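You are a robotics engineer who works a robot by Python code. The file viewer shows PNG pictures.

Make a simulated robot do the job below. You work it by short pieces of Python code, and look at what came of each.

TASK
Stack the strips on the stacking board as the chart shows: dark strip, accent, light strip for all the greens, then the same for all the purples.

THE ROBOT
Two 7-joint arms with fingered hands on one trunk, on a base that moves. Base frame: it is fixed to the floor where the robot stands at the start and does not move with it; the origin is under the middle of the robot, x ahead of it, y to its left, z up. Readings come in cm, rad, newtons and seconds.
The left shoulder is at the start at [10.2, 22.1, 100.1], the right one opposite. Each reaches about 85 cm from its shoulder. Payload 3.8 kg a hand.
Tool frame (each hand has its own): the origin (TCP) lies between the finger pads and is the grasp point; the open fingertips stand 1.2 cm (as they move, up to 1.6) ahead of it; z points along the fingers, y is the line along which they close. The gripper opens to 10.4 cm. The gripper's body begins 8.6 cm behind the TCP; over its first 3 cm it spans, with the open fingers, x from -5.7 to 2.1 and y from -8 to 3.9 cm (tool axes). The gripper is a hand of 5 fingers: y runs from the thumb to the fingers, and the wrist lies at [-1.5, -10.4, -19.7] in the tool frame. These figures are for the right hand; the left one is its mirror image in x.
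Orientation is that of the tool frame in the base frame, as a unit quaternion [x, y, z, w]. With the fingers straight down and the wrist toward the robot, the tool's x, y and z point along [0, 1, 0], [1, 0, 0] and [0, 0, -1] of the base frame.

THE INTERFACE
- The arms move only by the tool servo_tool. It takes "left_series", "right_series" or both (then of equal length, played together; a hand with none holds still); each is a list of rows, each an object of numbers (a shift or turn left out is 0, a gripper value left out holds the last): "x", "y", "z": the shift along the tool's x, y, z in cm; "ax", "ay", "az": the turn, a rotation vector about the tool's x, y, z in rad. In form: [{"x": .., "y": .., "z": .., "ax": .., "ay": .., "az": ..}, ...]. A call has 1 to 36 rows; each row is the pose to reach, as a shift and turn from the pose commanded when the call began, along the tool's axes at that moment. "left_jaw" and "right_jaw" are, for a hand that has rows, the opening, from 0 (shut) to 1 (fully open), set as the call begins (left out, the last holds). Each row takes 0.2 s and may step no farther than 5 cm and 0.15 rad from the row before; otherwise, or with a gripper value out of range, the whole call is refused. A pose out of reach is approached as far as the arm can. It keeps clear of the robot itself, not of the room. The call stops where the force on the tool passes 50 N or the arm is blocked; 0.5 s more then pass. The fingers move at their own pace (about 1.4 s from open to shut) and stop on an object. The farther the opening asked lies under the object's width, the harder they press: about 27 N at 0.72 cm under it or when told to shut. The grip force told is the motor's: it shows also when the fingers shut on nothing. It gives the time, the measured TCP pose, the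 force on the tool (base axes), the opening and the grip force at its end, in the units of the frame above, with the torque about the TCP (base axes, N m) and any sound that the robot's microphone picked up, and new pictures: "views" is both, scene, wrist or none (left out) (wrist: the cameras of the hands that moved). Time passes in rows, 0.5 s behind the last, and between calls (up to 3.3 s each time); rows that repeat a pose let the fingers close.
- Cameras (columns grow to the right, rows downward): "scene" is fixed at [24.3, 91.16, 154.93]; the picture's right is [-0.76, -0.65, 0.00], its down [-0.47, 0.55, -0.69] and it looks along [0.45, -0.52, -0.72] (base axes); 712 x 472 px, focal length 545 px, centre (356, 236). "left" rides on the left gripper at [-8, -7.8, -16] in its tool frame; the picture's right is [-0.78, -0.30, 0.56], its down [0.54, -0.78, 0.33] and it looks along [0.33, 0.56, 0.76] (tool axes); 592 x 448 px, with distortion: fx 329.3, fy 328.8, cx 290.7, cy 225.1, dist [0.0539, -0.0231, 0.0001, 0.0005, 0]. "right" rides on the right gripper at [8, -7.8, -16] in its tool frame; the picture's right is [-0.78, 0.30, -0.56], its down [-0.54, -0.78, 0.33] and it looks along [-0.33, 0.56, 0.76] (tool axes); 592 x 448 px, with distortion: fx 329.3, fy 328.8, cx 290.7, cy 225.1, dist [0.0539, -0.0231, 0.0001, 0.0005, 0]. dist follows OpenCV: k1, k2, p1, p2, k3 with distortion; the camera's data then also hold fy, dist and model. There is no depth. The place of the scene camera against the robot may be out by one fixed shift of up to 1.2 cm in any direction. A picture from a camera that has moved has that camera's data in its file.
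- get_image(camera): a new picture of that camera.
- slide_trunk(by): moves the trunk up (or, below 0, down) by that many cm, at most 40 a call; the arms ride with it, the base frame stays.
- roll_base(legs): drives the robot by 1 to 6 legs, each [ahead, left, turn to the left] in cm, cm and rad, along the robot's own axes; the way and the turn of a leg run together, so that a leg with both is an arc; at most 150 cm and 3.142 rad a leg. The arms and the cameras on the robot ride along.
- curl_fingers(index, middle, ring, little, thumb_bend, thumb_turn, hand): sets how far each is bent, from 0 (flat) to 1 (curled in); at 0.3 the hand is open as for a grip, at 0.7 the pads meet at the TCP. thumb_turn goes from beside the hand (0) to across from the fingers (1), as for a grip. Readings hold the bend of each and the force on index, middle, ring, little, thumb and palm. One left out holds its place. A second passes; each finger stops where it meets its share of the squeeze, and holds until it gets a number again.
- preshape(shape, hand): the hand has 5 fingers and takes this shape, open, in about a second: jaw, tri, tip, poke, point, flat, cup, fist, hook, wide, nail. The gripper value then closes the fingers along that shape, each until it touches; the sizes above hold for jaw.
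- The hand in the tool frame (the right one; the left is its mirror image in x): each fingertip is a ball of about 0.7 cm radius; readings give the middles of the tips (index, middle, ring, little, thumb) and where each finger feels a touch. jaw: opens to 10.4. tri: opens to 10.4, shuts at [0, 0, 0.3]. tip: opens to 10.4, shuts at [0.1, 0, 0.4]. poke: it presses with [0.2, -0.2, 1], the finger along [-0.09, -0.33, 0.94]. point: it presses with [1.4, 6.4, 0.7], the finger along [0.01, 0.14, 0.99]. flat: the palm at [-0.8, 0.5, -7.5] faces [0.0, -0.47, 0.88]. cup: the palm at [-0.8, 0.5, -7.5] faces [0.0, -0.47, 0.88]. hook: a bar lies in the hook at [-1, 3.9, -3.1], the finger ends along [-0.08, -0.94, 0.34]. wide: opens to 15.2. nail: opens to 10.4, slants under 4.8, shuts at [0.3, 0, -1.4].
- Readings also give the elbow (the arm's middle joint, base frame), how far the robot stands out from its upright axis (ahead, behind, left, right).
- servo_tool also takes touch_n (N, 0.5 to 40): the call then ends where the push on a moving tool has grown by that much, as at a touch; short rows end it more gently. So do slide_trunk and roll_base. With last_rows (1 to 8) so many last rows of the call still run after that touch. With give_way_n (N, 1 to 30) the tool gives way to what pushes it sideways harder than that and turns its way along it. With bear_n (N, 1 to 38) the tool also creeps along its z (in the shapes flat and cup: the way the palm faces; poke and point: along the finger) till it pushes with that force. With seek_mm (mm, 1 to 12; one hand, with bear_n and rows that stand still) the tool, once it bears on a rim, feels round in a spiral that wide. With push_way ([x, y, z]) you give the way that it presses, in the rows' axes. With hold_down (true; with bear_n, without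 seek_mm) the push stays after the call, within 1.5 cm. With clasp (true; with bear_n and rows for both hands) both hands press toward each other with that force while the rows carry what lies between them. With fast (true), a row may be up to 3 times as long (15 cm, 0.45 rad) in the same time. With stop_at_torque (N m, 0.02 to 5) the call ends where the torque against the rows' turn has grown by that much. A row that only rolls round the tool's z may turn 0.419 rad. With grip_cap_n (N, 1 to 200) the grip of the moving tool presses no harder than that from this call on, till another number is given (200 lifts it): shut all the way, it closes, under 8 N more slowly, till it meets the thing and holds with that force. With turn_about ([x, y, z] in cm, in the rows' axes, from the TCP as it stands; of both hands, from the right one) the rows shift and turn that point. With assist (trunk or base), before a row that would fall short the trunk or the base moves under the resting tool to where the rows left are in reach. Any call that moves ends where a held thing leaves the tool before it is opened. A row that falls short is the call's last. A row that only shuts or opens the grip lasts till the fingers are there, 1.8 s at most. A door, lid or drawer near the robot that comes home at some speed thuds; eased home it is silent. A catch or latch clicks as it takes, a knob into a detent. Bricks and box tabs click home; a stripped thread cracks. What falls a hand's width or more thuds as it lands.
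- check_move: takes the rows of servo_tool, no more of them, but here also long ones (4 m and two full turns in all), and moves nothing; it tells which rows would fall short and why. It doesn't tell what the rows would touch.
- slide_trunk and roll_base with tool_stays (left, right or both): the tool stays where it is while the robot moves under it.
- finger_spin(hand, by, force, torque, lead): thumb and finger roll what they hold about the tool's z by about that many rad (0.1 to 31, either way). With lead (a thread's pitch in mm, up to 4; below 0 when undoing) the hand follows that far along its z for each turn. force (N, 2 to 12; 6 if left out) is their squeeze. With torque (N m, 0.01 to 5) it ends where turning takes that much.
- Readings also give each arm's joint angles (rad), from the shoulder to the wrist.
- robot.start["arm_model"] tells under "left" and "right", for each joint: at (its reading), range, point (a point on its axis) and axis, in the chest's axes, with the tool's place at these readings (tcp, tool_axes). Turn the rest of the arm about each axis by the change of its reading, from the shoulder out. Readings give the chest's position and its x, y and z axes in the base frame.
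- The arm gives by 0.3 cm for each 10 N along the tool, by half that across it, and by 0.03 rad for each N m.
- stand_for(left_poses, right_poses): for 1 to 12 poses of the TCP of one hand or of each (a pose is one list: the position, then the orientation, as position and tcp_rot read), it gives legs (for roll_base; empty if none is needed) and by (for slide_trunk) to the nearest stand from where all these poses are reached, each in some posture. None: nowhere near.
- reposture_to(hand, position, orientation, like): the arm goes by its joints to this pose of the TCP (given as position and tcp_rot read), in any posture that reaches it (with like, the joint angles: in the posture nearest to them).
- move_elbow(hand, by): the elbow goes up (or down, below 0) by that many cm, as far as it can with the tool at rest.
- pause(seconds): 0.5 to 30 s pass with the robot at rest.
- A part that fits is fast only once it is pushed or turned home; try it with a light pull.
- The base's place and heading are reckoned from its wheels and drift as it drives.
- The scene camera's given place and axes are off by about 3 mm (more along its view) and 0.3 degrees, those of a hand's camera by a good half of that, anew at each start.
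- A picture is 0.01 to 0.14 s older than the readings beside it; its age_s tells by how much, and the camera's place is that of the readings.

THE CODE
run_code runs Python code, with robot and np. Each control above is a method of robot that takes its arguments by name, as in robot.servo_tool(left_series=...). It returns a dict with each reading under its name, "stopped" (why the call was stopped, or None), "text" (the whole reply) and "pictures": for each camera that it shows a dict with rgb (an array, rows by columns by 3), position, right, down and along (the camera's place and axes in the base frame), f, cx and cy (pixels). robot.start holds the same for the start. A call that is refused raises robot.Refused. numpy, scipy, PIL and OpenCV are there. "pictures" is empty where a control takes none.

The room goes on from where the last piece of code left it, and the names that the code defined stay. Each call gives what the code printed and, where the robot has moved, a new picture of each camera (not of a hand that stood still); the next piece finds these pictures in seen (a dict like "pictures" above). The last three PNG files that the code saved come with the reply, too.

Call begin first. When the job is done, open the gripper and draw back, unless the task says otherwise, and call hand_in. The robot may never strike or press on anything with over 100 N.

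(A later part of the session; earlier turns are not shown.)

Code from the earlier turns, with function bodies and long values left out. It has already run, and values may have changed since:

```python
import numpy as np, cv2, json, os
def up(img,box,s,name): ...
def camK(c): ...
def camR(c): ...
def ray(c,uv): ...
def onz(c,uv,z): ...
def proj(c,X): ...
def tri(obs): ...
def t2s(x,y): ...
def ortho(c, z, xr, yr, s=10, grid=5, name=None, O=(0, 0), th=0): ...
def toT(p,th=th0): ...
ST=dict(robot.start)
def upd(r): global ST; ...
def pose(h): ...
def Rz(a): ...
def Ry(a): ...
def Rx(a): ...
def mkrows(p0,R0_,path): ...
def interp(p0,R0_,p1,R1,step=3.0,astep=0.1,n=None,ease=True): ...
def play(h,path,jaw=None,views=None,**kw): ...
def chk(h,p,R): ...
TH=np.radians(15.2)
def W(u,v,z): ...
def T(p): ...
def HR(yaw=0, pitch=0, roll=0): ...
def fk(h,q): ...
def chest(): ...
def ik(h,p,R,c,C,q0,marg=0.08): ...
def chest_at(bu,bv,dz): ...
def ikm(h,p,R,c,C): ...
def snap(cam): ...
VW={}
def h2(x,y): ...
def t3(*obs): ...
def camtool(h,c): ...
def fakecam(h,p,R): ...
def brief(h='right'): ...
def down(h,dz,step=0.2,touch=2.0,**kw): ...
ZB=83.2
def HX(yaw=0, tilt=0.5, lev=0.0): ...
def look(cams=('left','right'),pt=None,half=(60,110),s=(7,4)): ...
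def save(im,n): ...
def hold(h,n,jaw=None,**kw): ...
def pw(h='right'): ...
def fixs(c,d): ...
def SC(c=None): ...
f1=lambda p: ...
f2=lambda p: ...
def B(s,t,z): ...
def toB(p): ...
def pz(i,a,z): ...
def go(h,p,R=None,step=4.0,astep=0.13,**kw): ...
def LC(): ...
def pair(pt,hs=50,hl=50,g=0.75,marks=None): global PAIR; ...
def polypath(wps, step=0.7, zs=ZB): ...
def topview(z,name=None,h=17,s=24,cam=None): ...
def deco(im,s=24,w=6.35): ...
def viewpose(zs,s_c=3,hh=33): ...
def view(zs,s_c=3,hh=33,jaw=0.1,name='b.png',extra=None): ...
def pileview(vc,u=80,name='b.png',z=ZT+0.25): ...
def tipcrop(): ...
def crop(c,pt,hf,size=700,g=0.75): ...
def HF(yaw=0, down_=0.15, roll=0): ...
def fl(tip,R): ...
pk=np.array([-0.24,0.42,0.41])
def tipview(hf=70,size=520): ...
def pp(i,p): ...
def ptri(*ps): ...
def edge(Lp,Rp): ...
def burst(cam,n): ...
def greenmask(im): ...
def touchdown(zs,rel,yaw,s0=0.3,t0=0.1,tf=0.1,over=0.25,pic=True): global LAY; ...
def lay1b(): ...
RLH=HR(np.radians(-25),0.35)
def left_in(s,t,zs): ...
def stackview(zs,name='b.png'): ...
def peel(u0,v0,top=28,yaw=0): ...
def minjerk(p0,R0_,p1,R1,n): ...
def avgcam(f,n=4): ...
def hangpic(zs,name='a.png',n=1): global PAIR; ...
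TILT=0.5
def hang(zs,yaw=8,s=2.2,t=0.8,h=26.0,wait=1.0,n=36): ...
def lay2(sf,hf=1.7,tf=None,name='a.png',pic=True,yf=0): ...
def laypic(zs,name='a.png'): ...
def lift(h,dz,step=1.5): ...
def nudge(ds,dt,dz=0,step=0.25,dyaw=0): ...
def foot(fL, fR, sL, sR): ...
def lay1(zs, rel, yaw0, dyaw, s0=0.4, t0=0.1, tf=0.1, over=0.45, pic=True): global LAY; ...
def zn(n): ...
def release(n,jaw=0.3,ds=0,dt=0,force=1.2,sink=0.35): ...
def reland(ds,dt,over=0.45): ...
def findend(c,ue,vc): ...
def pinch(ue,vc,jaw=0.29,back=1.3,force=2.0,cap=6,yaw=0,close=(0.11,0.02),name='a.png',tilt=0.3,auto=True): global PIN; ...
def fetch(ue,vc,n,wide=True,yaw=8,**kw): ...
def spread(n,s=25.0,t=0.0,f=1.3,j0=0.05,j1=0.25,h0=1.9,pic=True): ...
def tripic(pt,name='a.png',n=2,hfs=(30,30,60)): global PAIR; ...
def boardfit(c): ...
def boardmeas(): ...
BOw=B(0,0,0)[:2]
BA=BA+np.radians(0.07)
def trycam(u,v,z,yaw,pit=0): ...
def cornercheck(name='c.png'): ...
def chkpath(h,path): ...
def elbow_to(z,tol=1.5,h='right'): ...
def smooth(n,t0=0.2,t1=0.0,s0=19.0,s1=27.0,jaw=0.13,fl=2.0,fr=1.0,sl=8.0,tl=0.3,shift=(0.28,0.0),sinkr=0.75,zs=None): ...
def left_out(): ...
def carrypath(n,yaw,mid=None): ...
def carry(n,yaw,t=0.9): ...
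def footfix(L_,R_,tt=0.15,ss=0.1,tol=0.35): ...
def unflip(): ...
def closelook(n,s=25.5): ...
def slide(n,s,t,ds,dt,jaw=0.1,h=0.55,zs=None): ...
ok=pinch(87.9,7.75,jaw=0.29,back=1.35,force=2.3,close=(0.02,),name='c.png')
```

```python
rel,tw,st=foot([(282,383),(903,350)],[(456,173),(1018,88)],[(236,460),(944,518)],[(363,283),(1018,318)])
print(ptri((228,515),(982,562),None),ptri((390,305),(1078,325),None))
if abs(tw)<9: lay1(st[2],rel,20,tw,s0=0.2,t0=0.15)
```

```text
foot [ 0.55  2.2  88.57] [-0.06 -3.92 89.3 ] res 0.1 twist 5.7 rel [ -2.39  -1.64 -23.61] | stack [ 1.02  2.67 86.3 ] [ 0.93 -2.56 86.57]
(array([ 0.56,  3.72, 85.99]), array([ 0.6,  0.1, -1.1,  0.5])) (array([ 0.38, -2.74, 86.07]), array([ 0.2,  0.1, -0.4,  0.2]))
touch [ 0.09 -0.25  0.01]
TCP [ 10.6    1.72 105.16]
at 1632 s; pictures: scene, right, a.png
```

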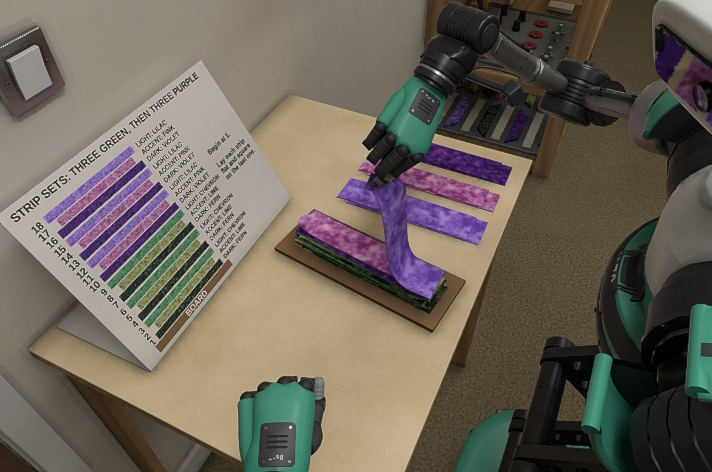

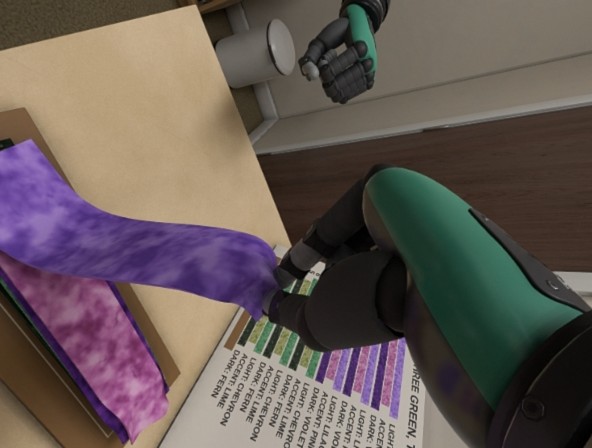

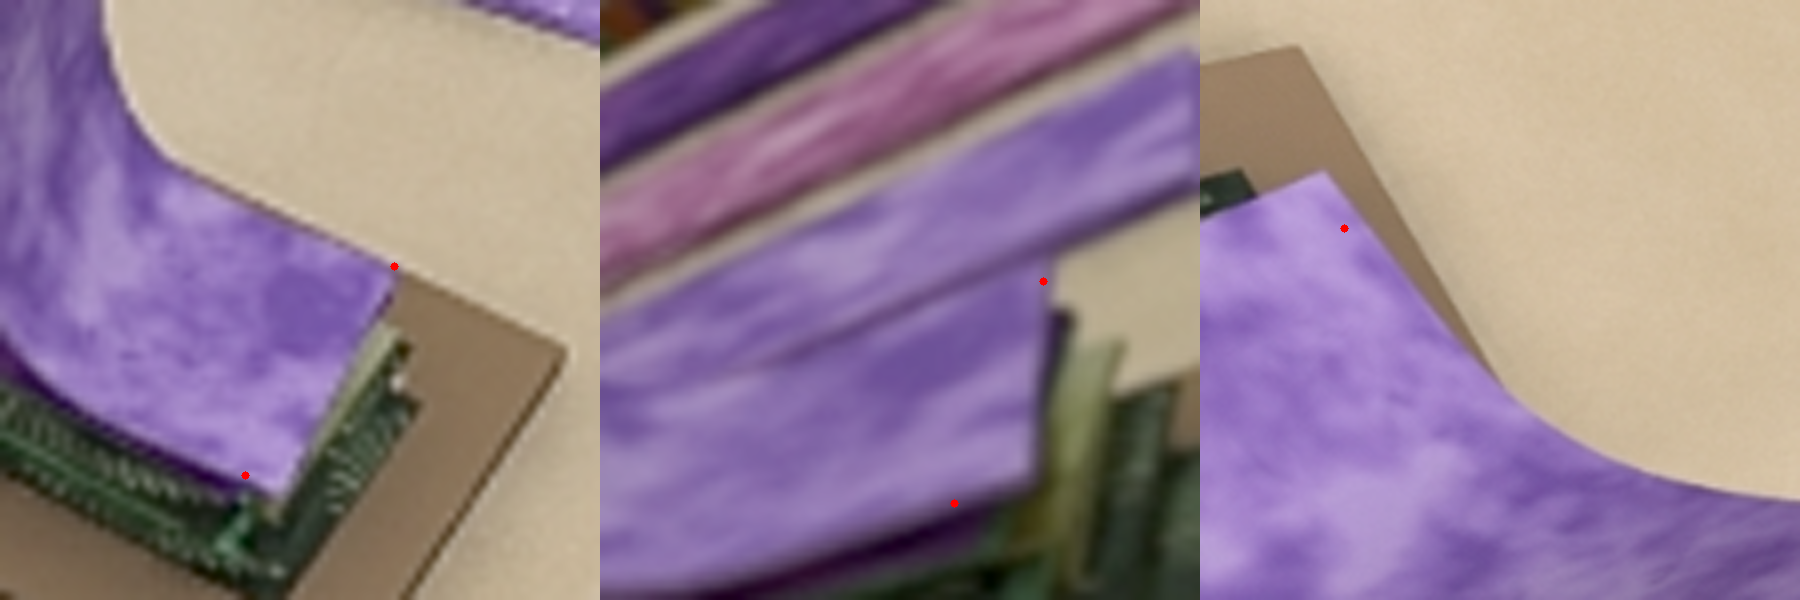

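```python
def reland(ds,dt,dyaw=0,over=0.45):
    zs,H,s0,th_,yaw,tf,o,sh=[LAY[k] for k in ('zs','H','s0','th','yaw','tf','o','sh')]
    play('right',polypath([(sh+5.3,th_,H-2.8,yaw,TILT),(sh+3.2,th_,H-1.3,yaw,TILT),(sh+1.6,th_,H-0.45,yaw,TILT)],0.4,zs))
    play('right',polypath([(sh+1.0,th_,H+0.6,yaw,TILT)],0.12,zs))
    rel=np.array([-o,0,-(H-0.3)])
    lay1(zs,rel,yaw,dyaw,s0=s0+ds,t0=th_+dt,tf=tf,over=over)
def footfix(L_,R_,tt=0.15,ss=0.2,tol=0.35,ttol=3.5):
    a=ptri(*L_,None)[0];b=ptri(*R_,None)[0];m=(a+b)/2;tw=np.degrees(np.arctan2(a[0]-b[0],a[1]-b[1]));print(a,b,m,'twist',tw.round(1))
    if abs(m[1]-tt)>tol or m[0]>0.8 or m[0]<-0.8 or abs(tw)>ttol:
        reland((ss-m[0])*0.8,(tt-m[1])*0.8,tw*0.8 if abs(tw)>2 else 0);return False
    return True
footfix([(278,497),(1037,480)],[(397,275),(1056,245)])
```

```text
[-0.24  3.25 86.38] [ 0.15 -2.48 87.14] [-0.05  0.38 86.76] twist -3.9
touch [-0.02  0.22 -0.1 ]
TCP [ 10.96   1.19 105.3 ]
at 1652 s; pictures: scene, right, a.png
```

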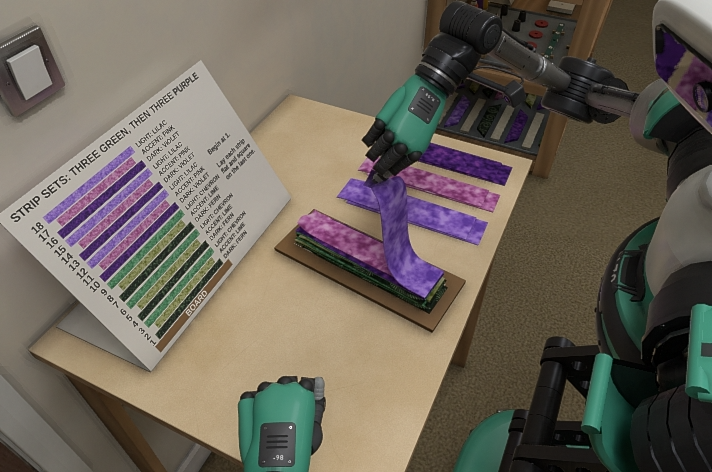

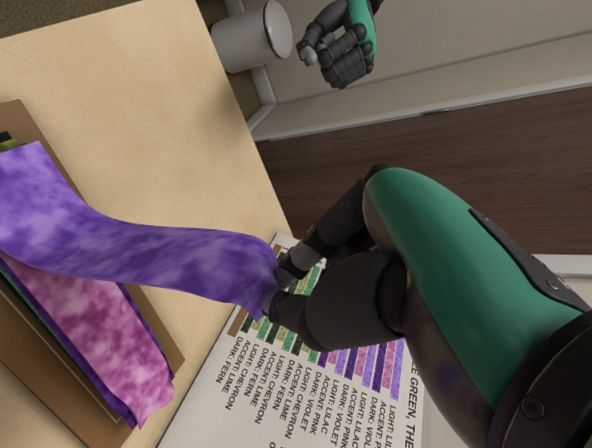

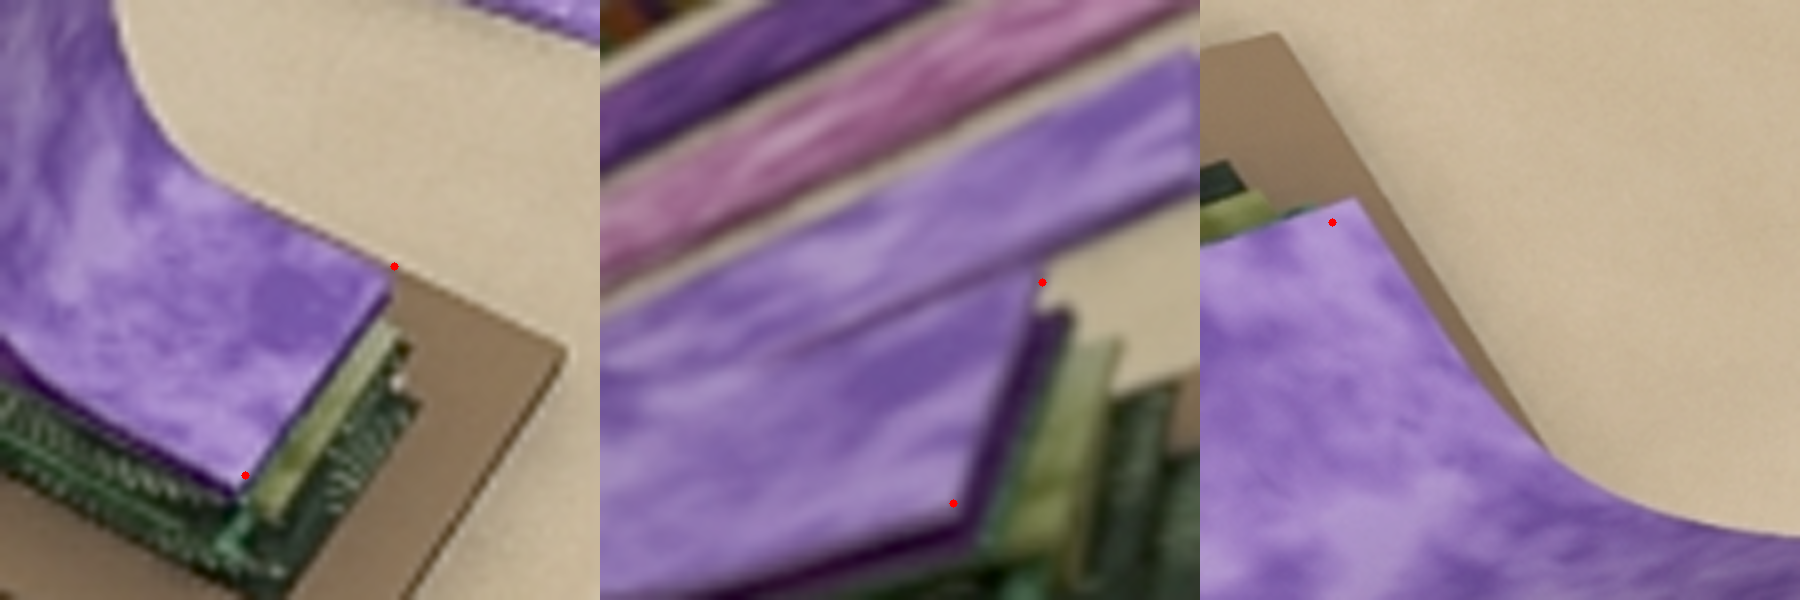

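```python
print(ptri((233,492),(952,512),None)[0],ptri((388,277),(1042,258),None)[0])
lay2(24.75,hf=2.7,tf=0.1);print(ST['right_joint angles'],T(ST['right_elbow']))
```

```text
[ 0.52  3.77 86.58] [ 0.31 -2.38 87.08]
TCP [24.57  0.23 89.16]
[1.018, 0.588, -0.775, 1.564, 1.264, -1.187, -0.92] [50.71 -3.85 99.99]
at 1658 s; pictures: scene, right, a.png
```

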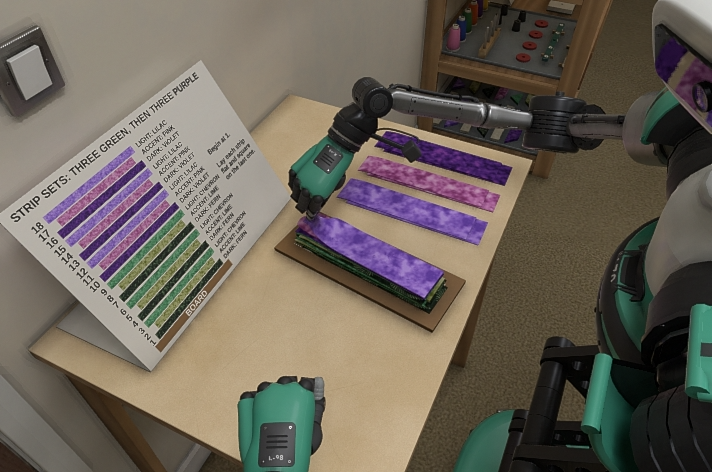

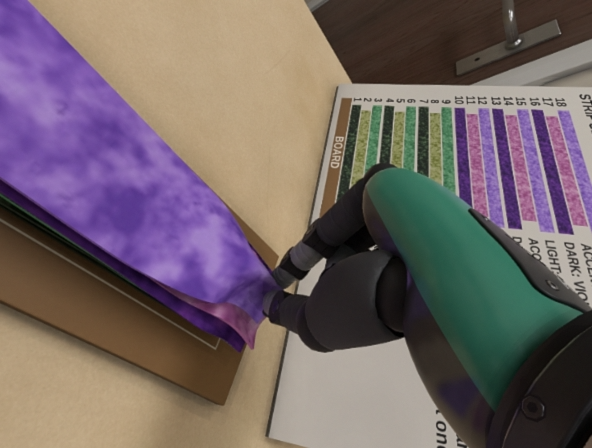

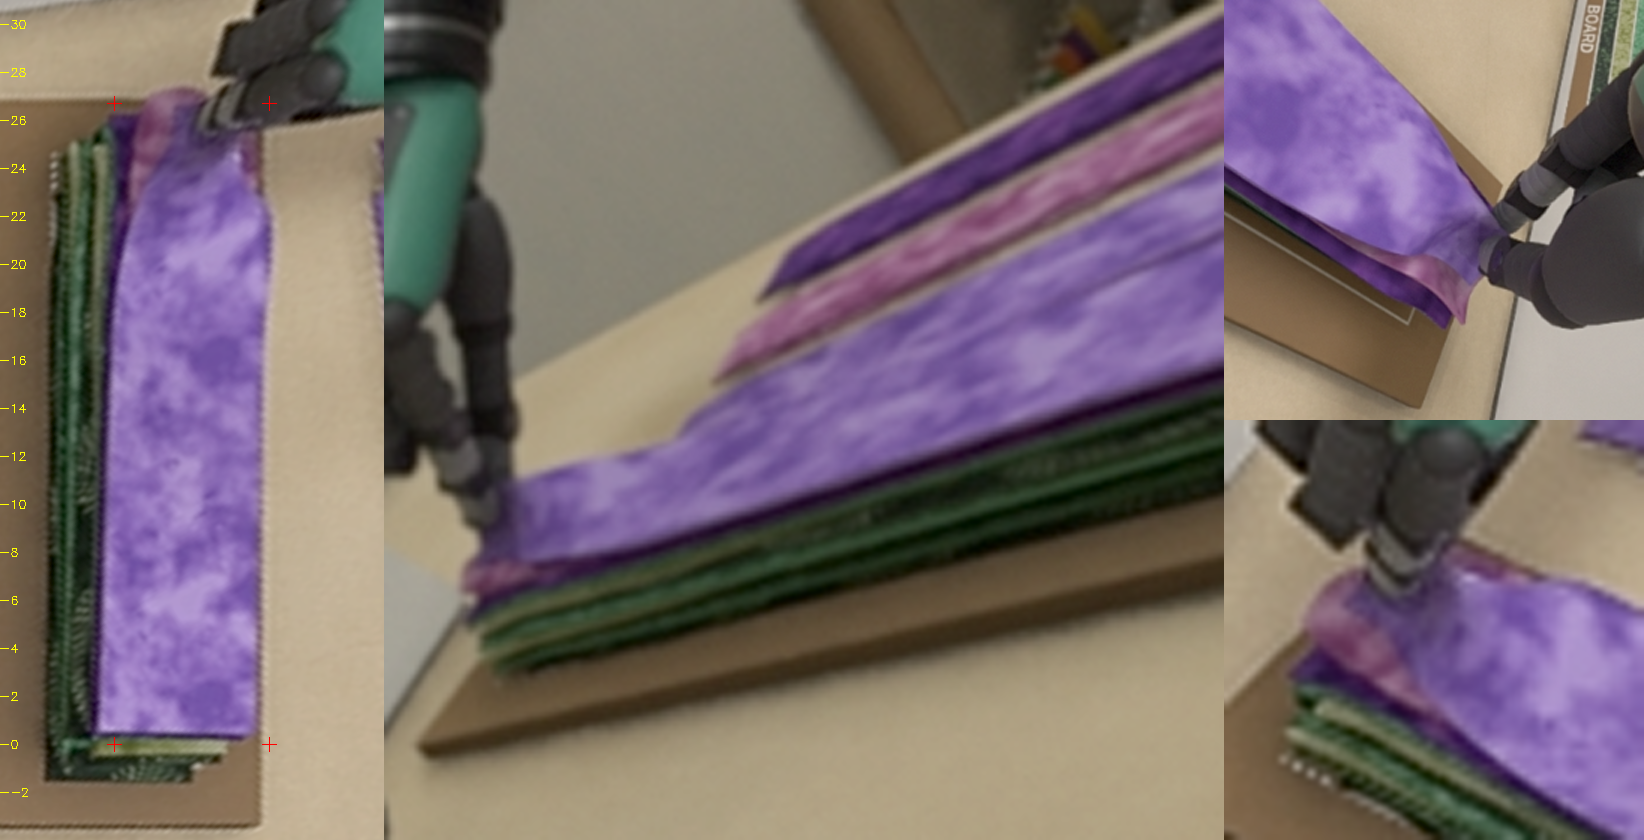

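```python
release(12,ds=0.25,dt=-0.05,sink=0.4);N=12
```

```text
right pos [84.19 23.39 87.58] F [0.5, 1.0, 0.0] w 0.0 gf 4.4 ff [0.0, 0.0, 0.0, 0.0, 0.0, 0.1] tips [0.16, 0.61, 0.59] [0.02, -1.06, 0.34] t 1661.6
right pos [84.3  23.33 87.28] F [0.4, 0.5, 1.1] w 3.26 gf 0.0 ff [0.1, 0.0, 0.0, 0.0, 0.1, 0.0] tips [-0.03, 2.24, 0.5] [0.02, -2.41, 0.35] t 1664.0
at 1670 s; pictures: scene, right, b.png
```

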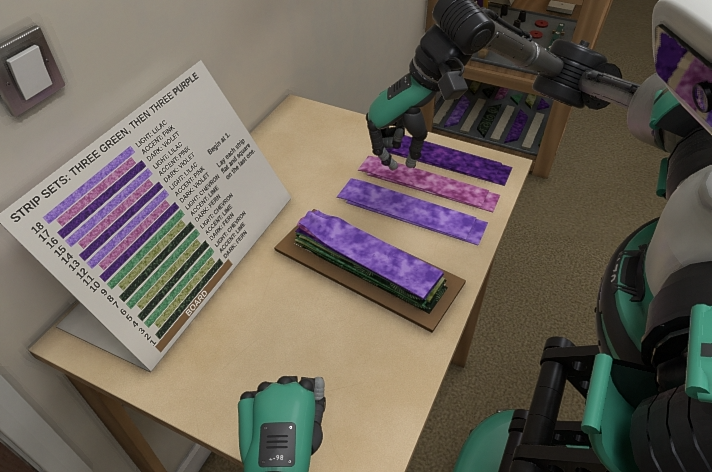

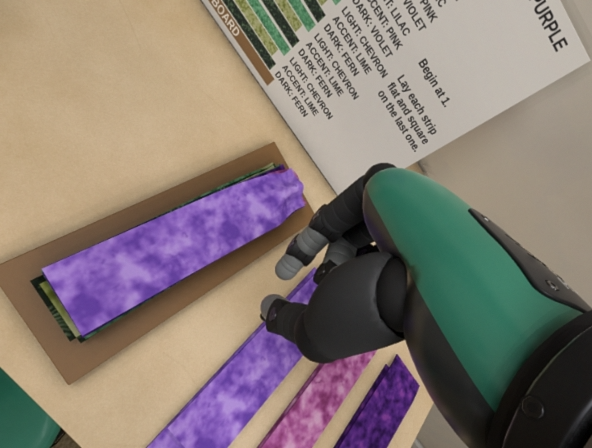

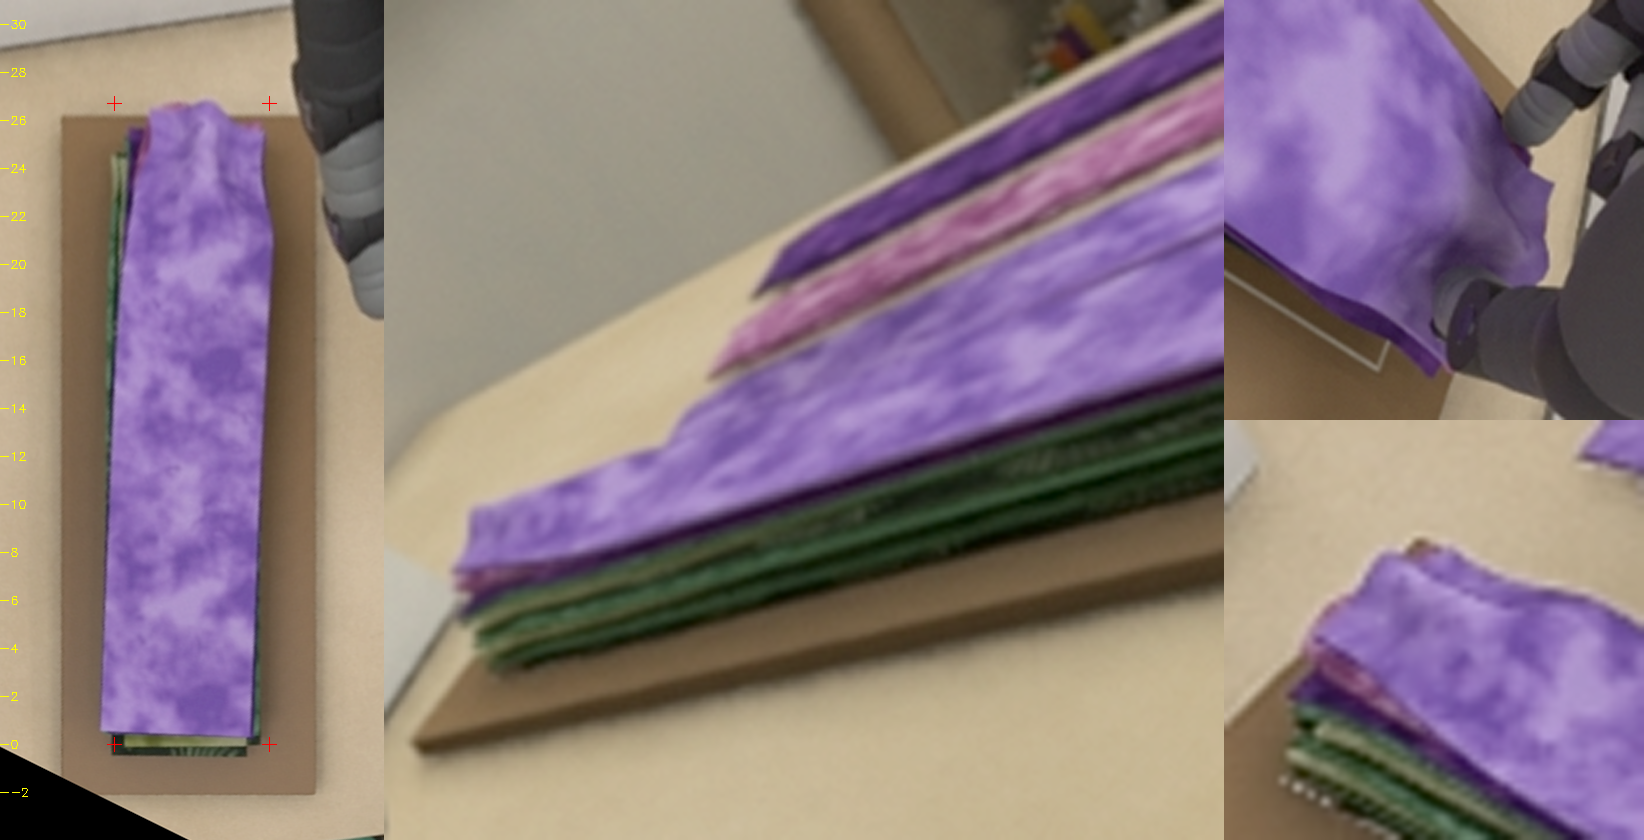

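```python
smooth(12,t0=-0.35,t1=0.0,s0=18.5,s1=27.3,jaw=0.13,tl=0.55,sinkr=0.45,fr=1.2,shift=(0.0,-0.45),zs=zn(12)-0.15)
```

```text
STOPPED: stopped in row 9 (left hand): the force on the tool changed by as much as was asked; the commanded pose now lies on the row's line, as far along as the tool got
left tip [ 7.67  0.54 86.71] [-0.8, 0.6, 1.0]
right [27.36 -0.18 87.11] [0.2, 0.1, -0.2] left [-0.7, 0.3, 0.7] elbow [ 51.62  -3.89 101.01]
at 1706 s; pictures: scene, right, left, b.png
```

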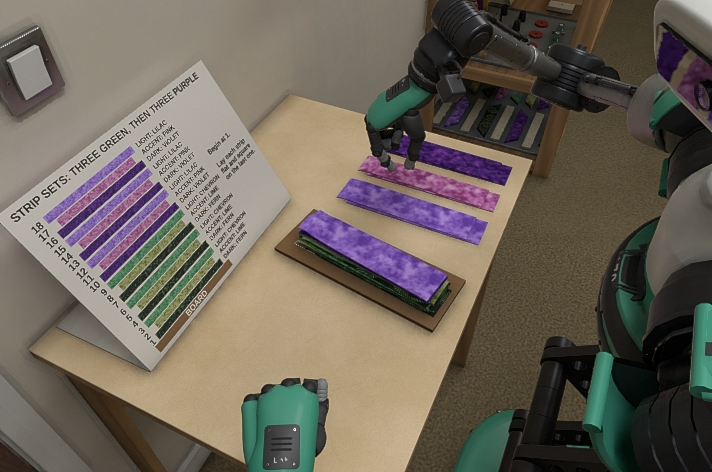

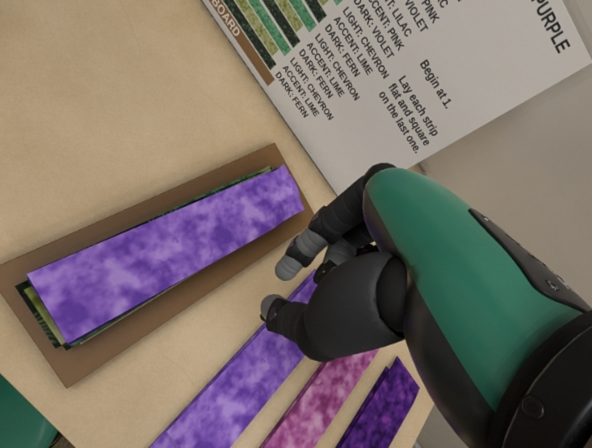

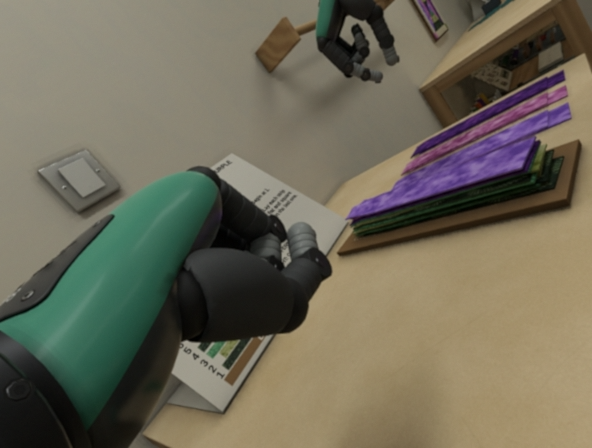

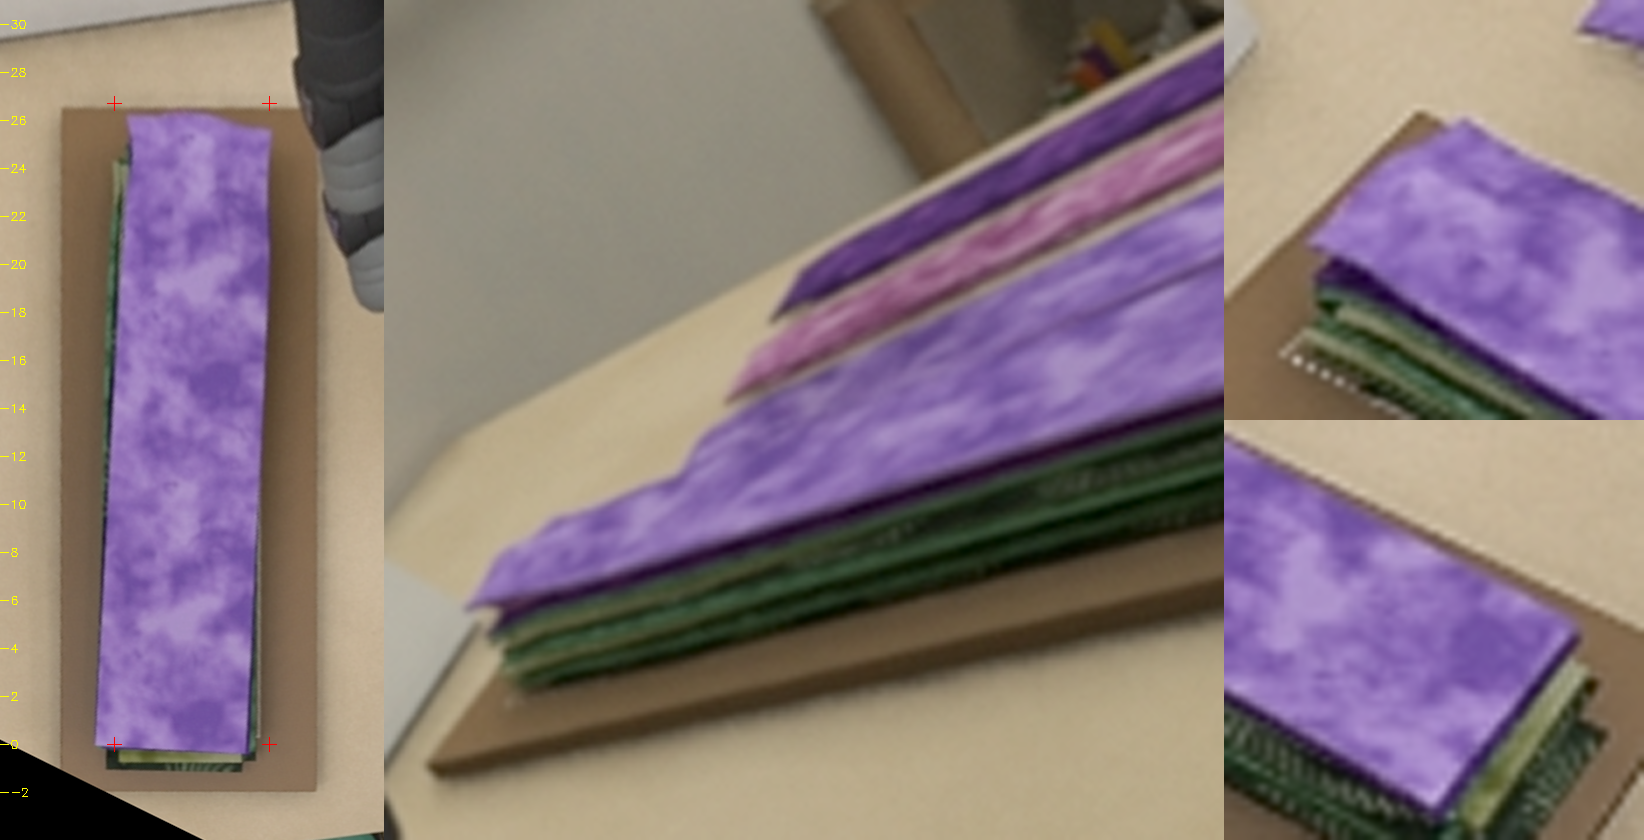

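```python
def bottomview(name='a.png'):
    ims=[]
    for c in (avgcam(SC,3),avgcam(LC,2),VW['top']):
        im=ortho(c,ZB+0.1,(-4,31),(-8,8),24,grid=0,O=BOw,th=TH+BA);ims.append(deco(im))
    save(np.hstack(ims),name)
bottomview()
```

```text
at 1706 s; pictures: a.png
```

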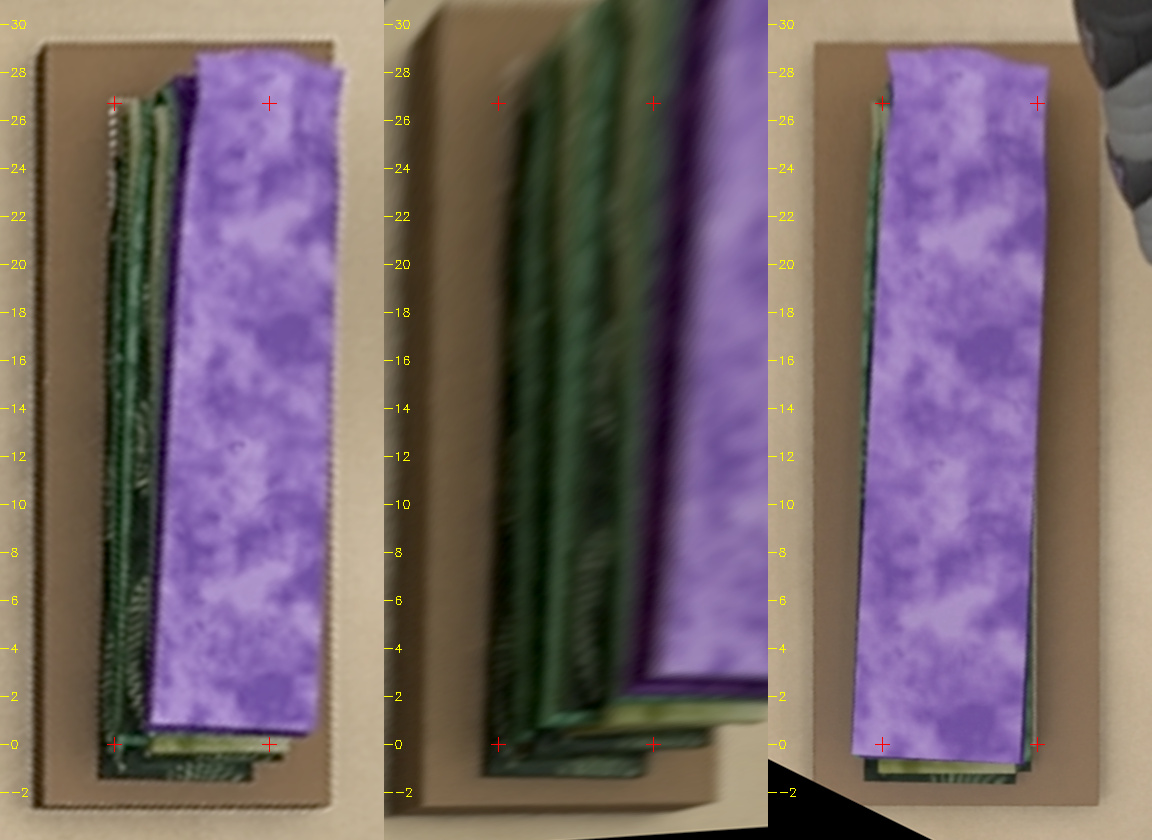

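```python
def ltip(): return toB(pose('left')[0]+pose('left')[1]@np.array(ST['left_fingertips'][0]))
def shove(n,sl,tl,ds,dt,f=2.2,zs=None):
    if zs is None: zs=zn(n)-0.15
    left_in(sl,tl,zs)
    go('left',B(sl,tl,zs+0.8)-RLH@pk,RLH,step=0.4)
    go('left',B(sl+0.1,tl,zs+0.1)-RLH@pk,RLH,step=0.15);print(ltip(),ST['left_contact_force'])
    hold('left',5,bear_n=f,push_way=pw('left'));print(ltip(),ST['left_contact_force'])
    p,R=pose('left');d=B(ds,dt,0)-B(0,0,0)
    play('left',interp(p,R,p+d,R,n=10,ease=False),bear_n=f,push_way=pw('left'));print(ltip(),ST['left_contact_force'])
    lift('left',1.5,0.3);print(ltip())
    left_out()
shove(12,7.5,0.5,1.0,-0.5)
stackview(zn(12)-0.15);bottomview()
```

```text
[ 7.17  0.7  87.27] [0.0, -0.8, 0.3]
[ 7.27  0.66 86.86] [-0.4, 0.3, 0.3]
[ 8.42  0.26 86.65] [-0.7, -0.4, 1.8]
[ 8.33  0.25 88.18]
at 1728 s; pictures: scene, left, b.png, a.png
```

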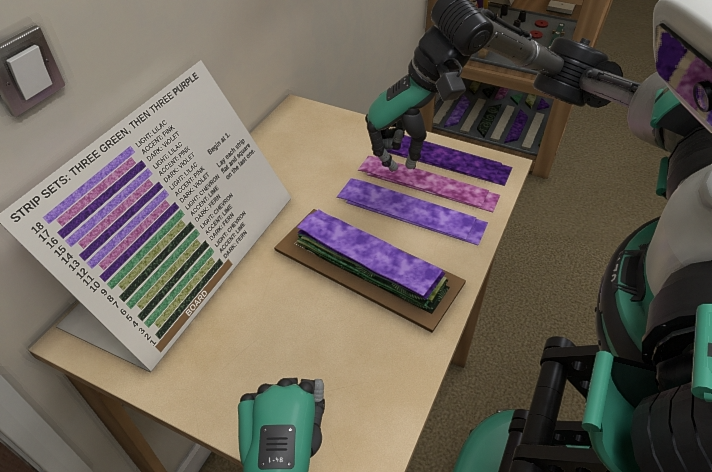

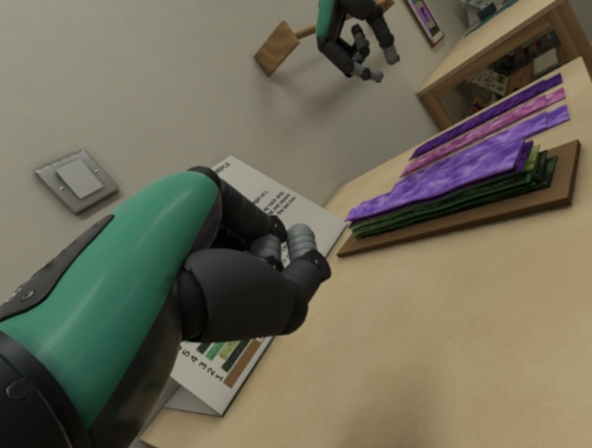

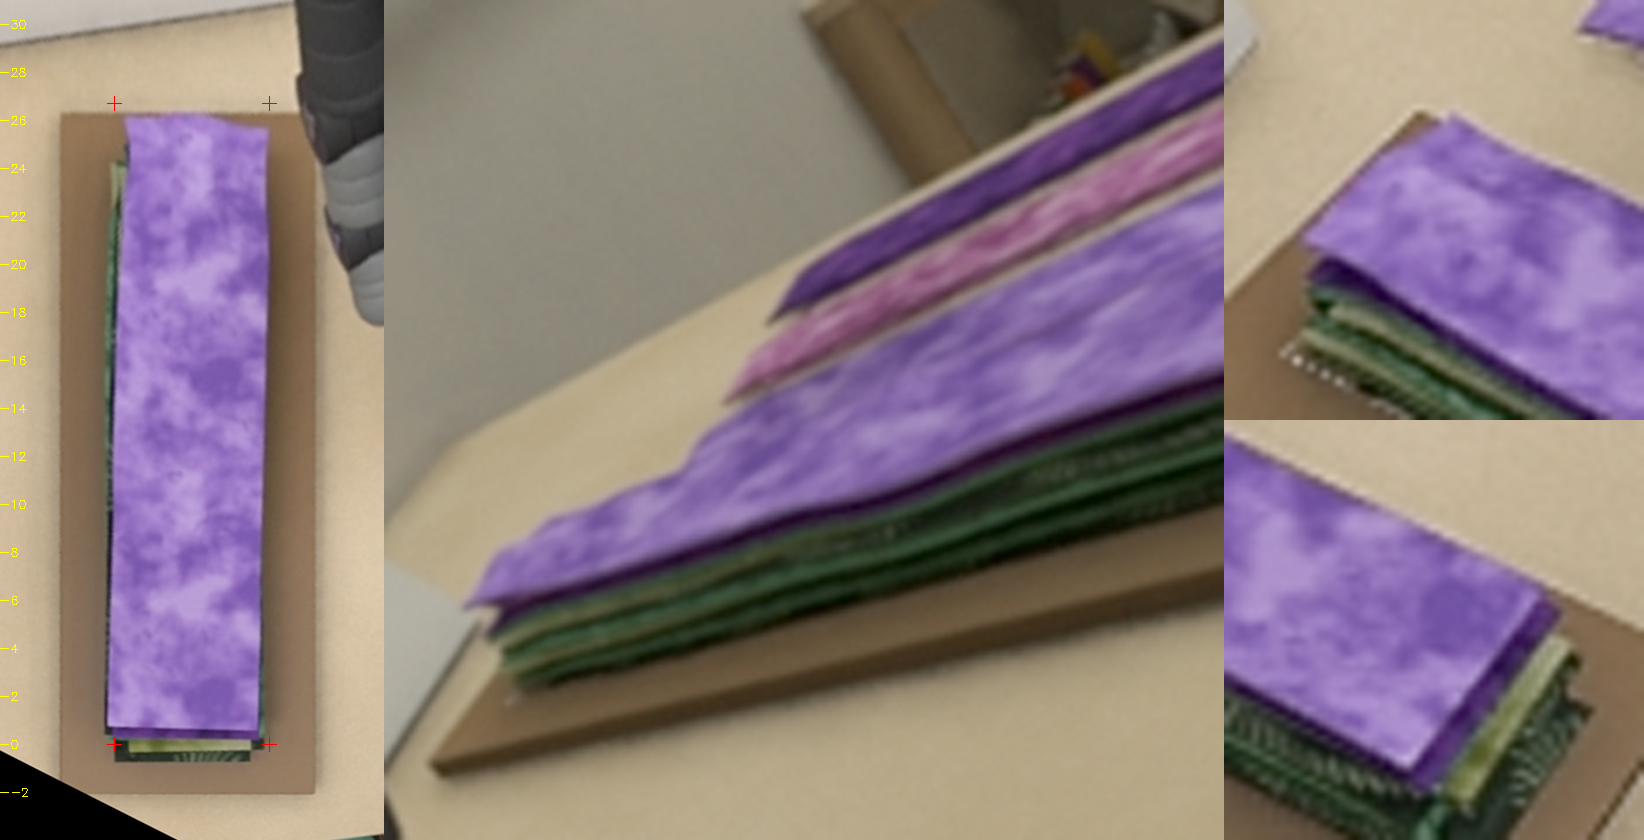

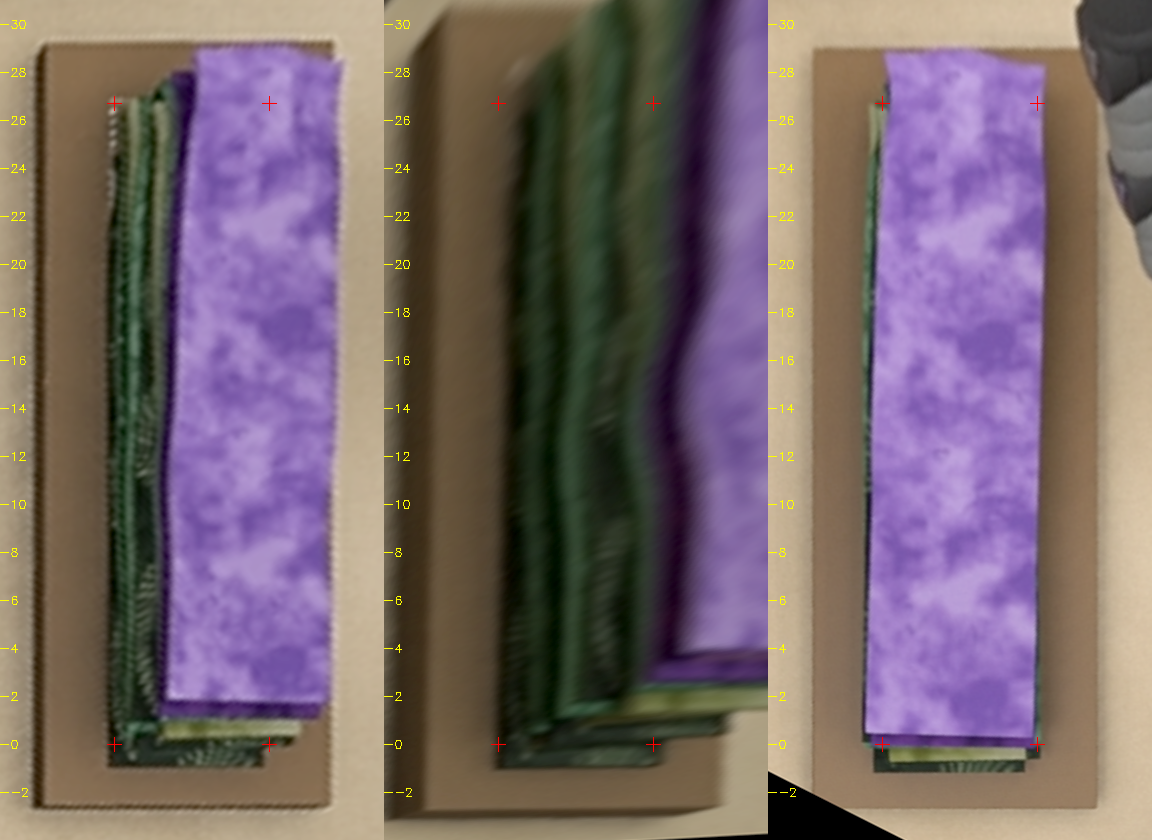

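```python
print(chkpath('left',[(W(70,52,97),HR(np.radians(-50),0.45)),(B(20,0,zn(12)+7)-RLH@pk,RLH),(B(21,0,zn(12)-1)-RLH@pk,RLH)]), T(pose('right')[0]))
go('right',W(68,5,108),HX(0,0.4,0.025));print(ST['right_joint angles'])
shove(12,20.0,-0.1,0.6,0.1)
stackview(zn(12)-0.15);bottomview();print(ST['right_joint angles'])
```

```text
every row is in reach [ 69.44  20.29 102.92]
[0.841, 1.473, -0.284, 2.026, 2.105, -1.325, -1.161]
[19.47 -0.03 87.27] [0.3, 0.3, 0.3]
[19.69 -0.1  86.91] [-0.8, 0.3, 0.4]
[20.18  0.07 86.75] [-1.3, 0.1, 1.4]
[20.08  0.15 88.26]
[1.344, 0.775, -0.826, 2.101, 1.22, -1.796, 0.723]
at 1758 s; pictures: scene, left, b.png, a.png
```

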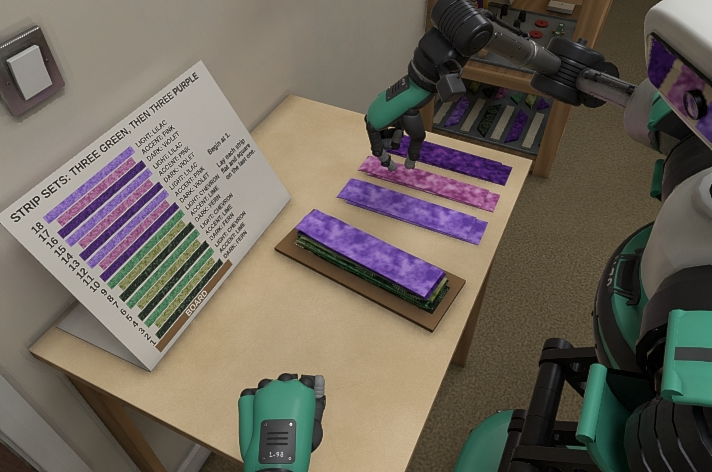

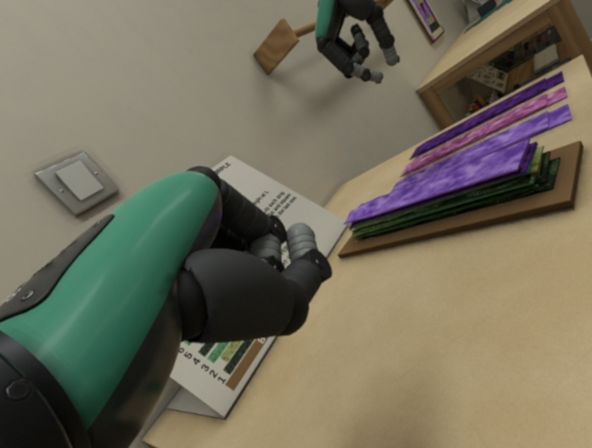

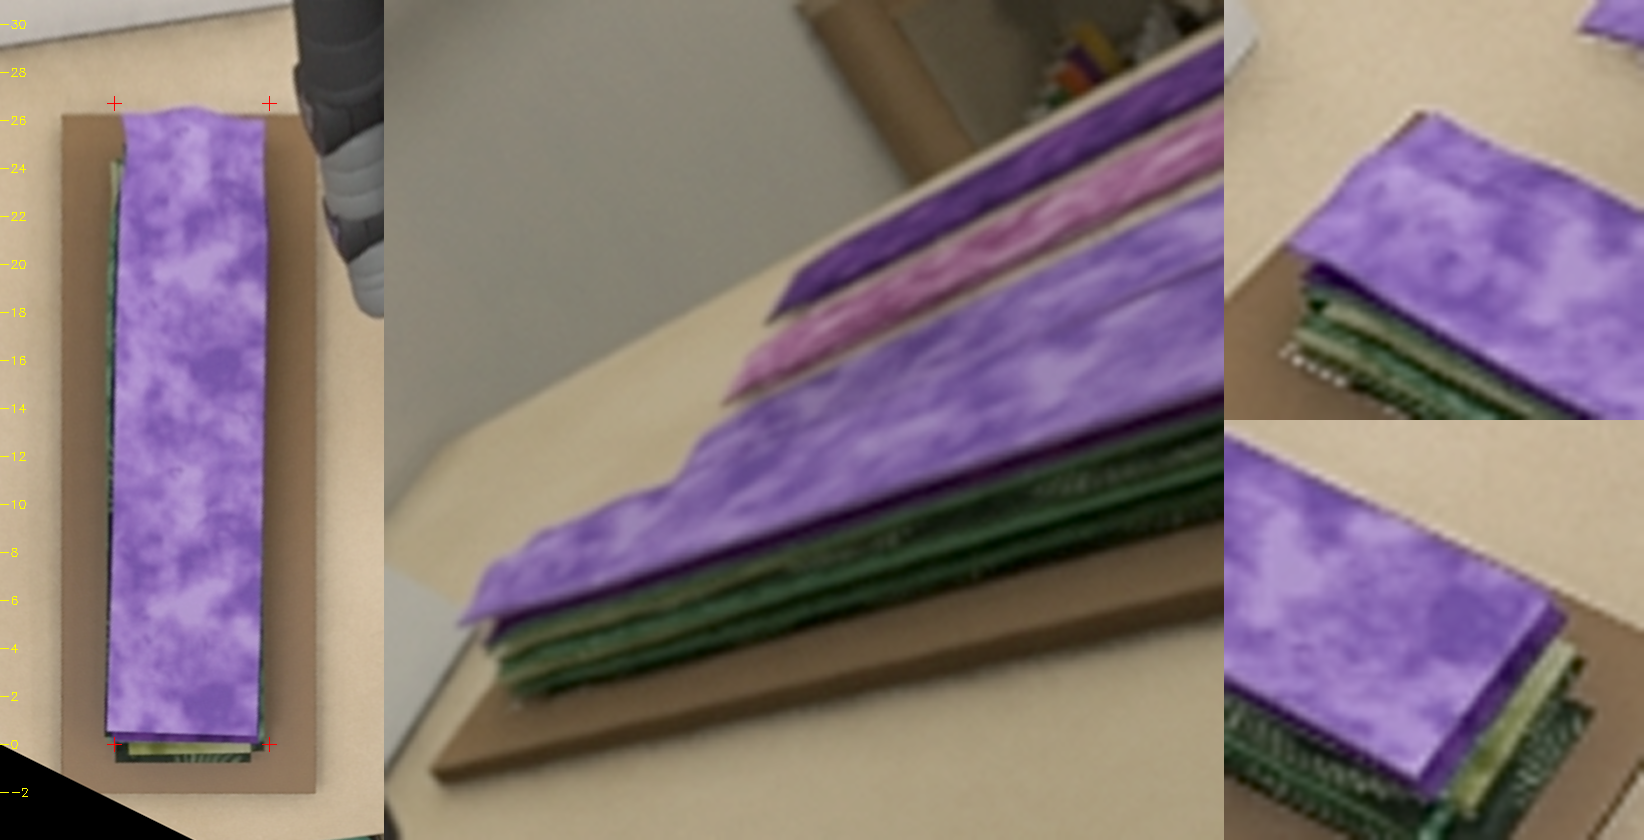

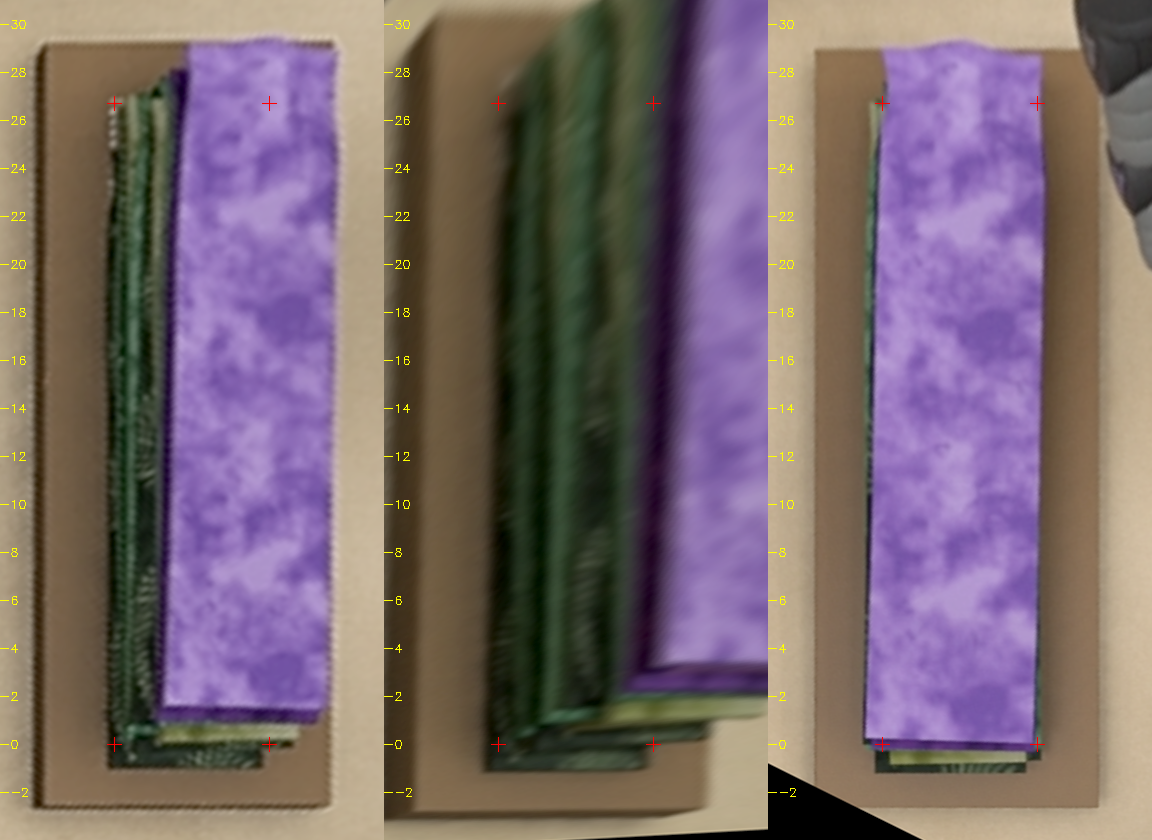

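```python
go('right',W(78,2,98),HX(0,0.3,0.025));elbow_to(104,2.5)
m=chkpath('right',[(W(81,-7.9,93),HX(0,0.3,0.025)),(W(84.2,-9.9,83.2),HX(0,0.3,0.025))]);print(m)
if m.startswith('every'):
    ok=pinch(85.4,-9.9,jaw=0.29,back=1.35,force=2.3,close=(0.02,),name='c.png');print(ok,T(ST['right_elbow']),ST['right_joint angles'])
```

```text
elbow [ 43.  -14.6 106. ] [1.012, 1.079, -0.543, 1.588, 1.812, -1.471, -1.323]
every row is in reach
end 85.3 -9.99 width 6.42
STOPPED: stopped in row 12 (right hand): the force on the tool changed by as much as was asked; the commanded pose now lies on the row's line, as far along as the tool got
right pos [ 84.13 -10.    83.4 ] F [-0.3, 0.2, 3.0] w 0.3 gf 4.8 ff [0.0, 0.0, 0.2, 0.0, 0.0, 0.0] tips [0.15, 0.67, 0.33] [0.05, -1.17, 0.31] t 1770.3
right pos [83.03 -9.82 87.85] F [-0.5, 0.3, 0.4] w 0.02 gf 0.2 ff [0.0, 0.0, 0.0, 0.0, 0.0, 0.0] tips [0.14, 0.47, 0.41] [0.05, -1.17, 0.31] t 1772.8
True [ 41.84 -13.77 102.89] [0.808, 1.023, -0.424, 1.183, 1.815, -1.318, -1.96]
at 1773 s; pictures: scene, right, c.png
```

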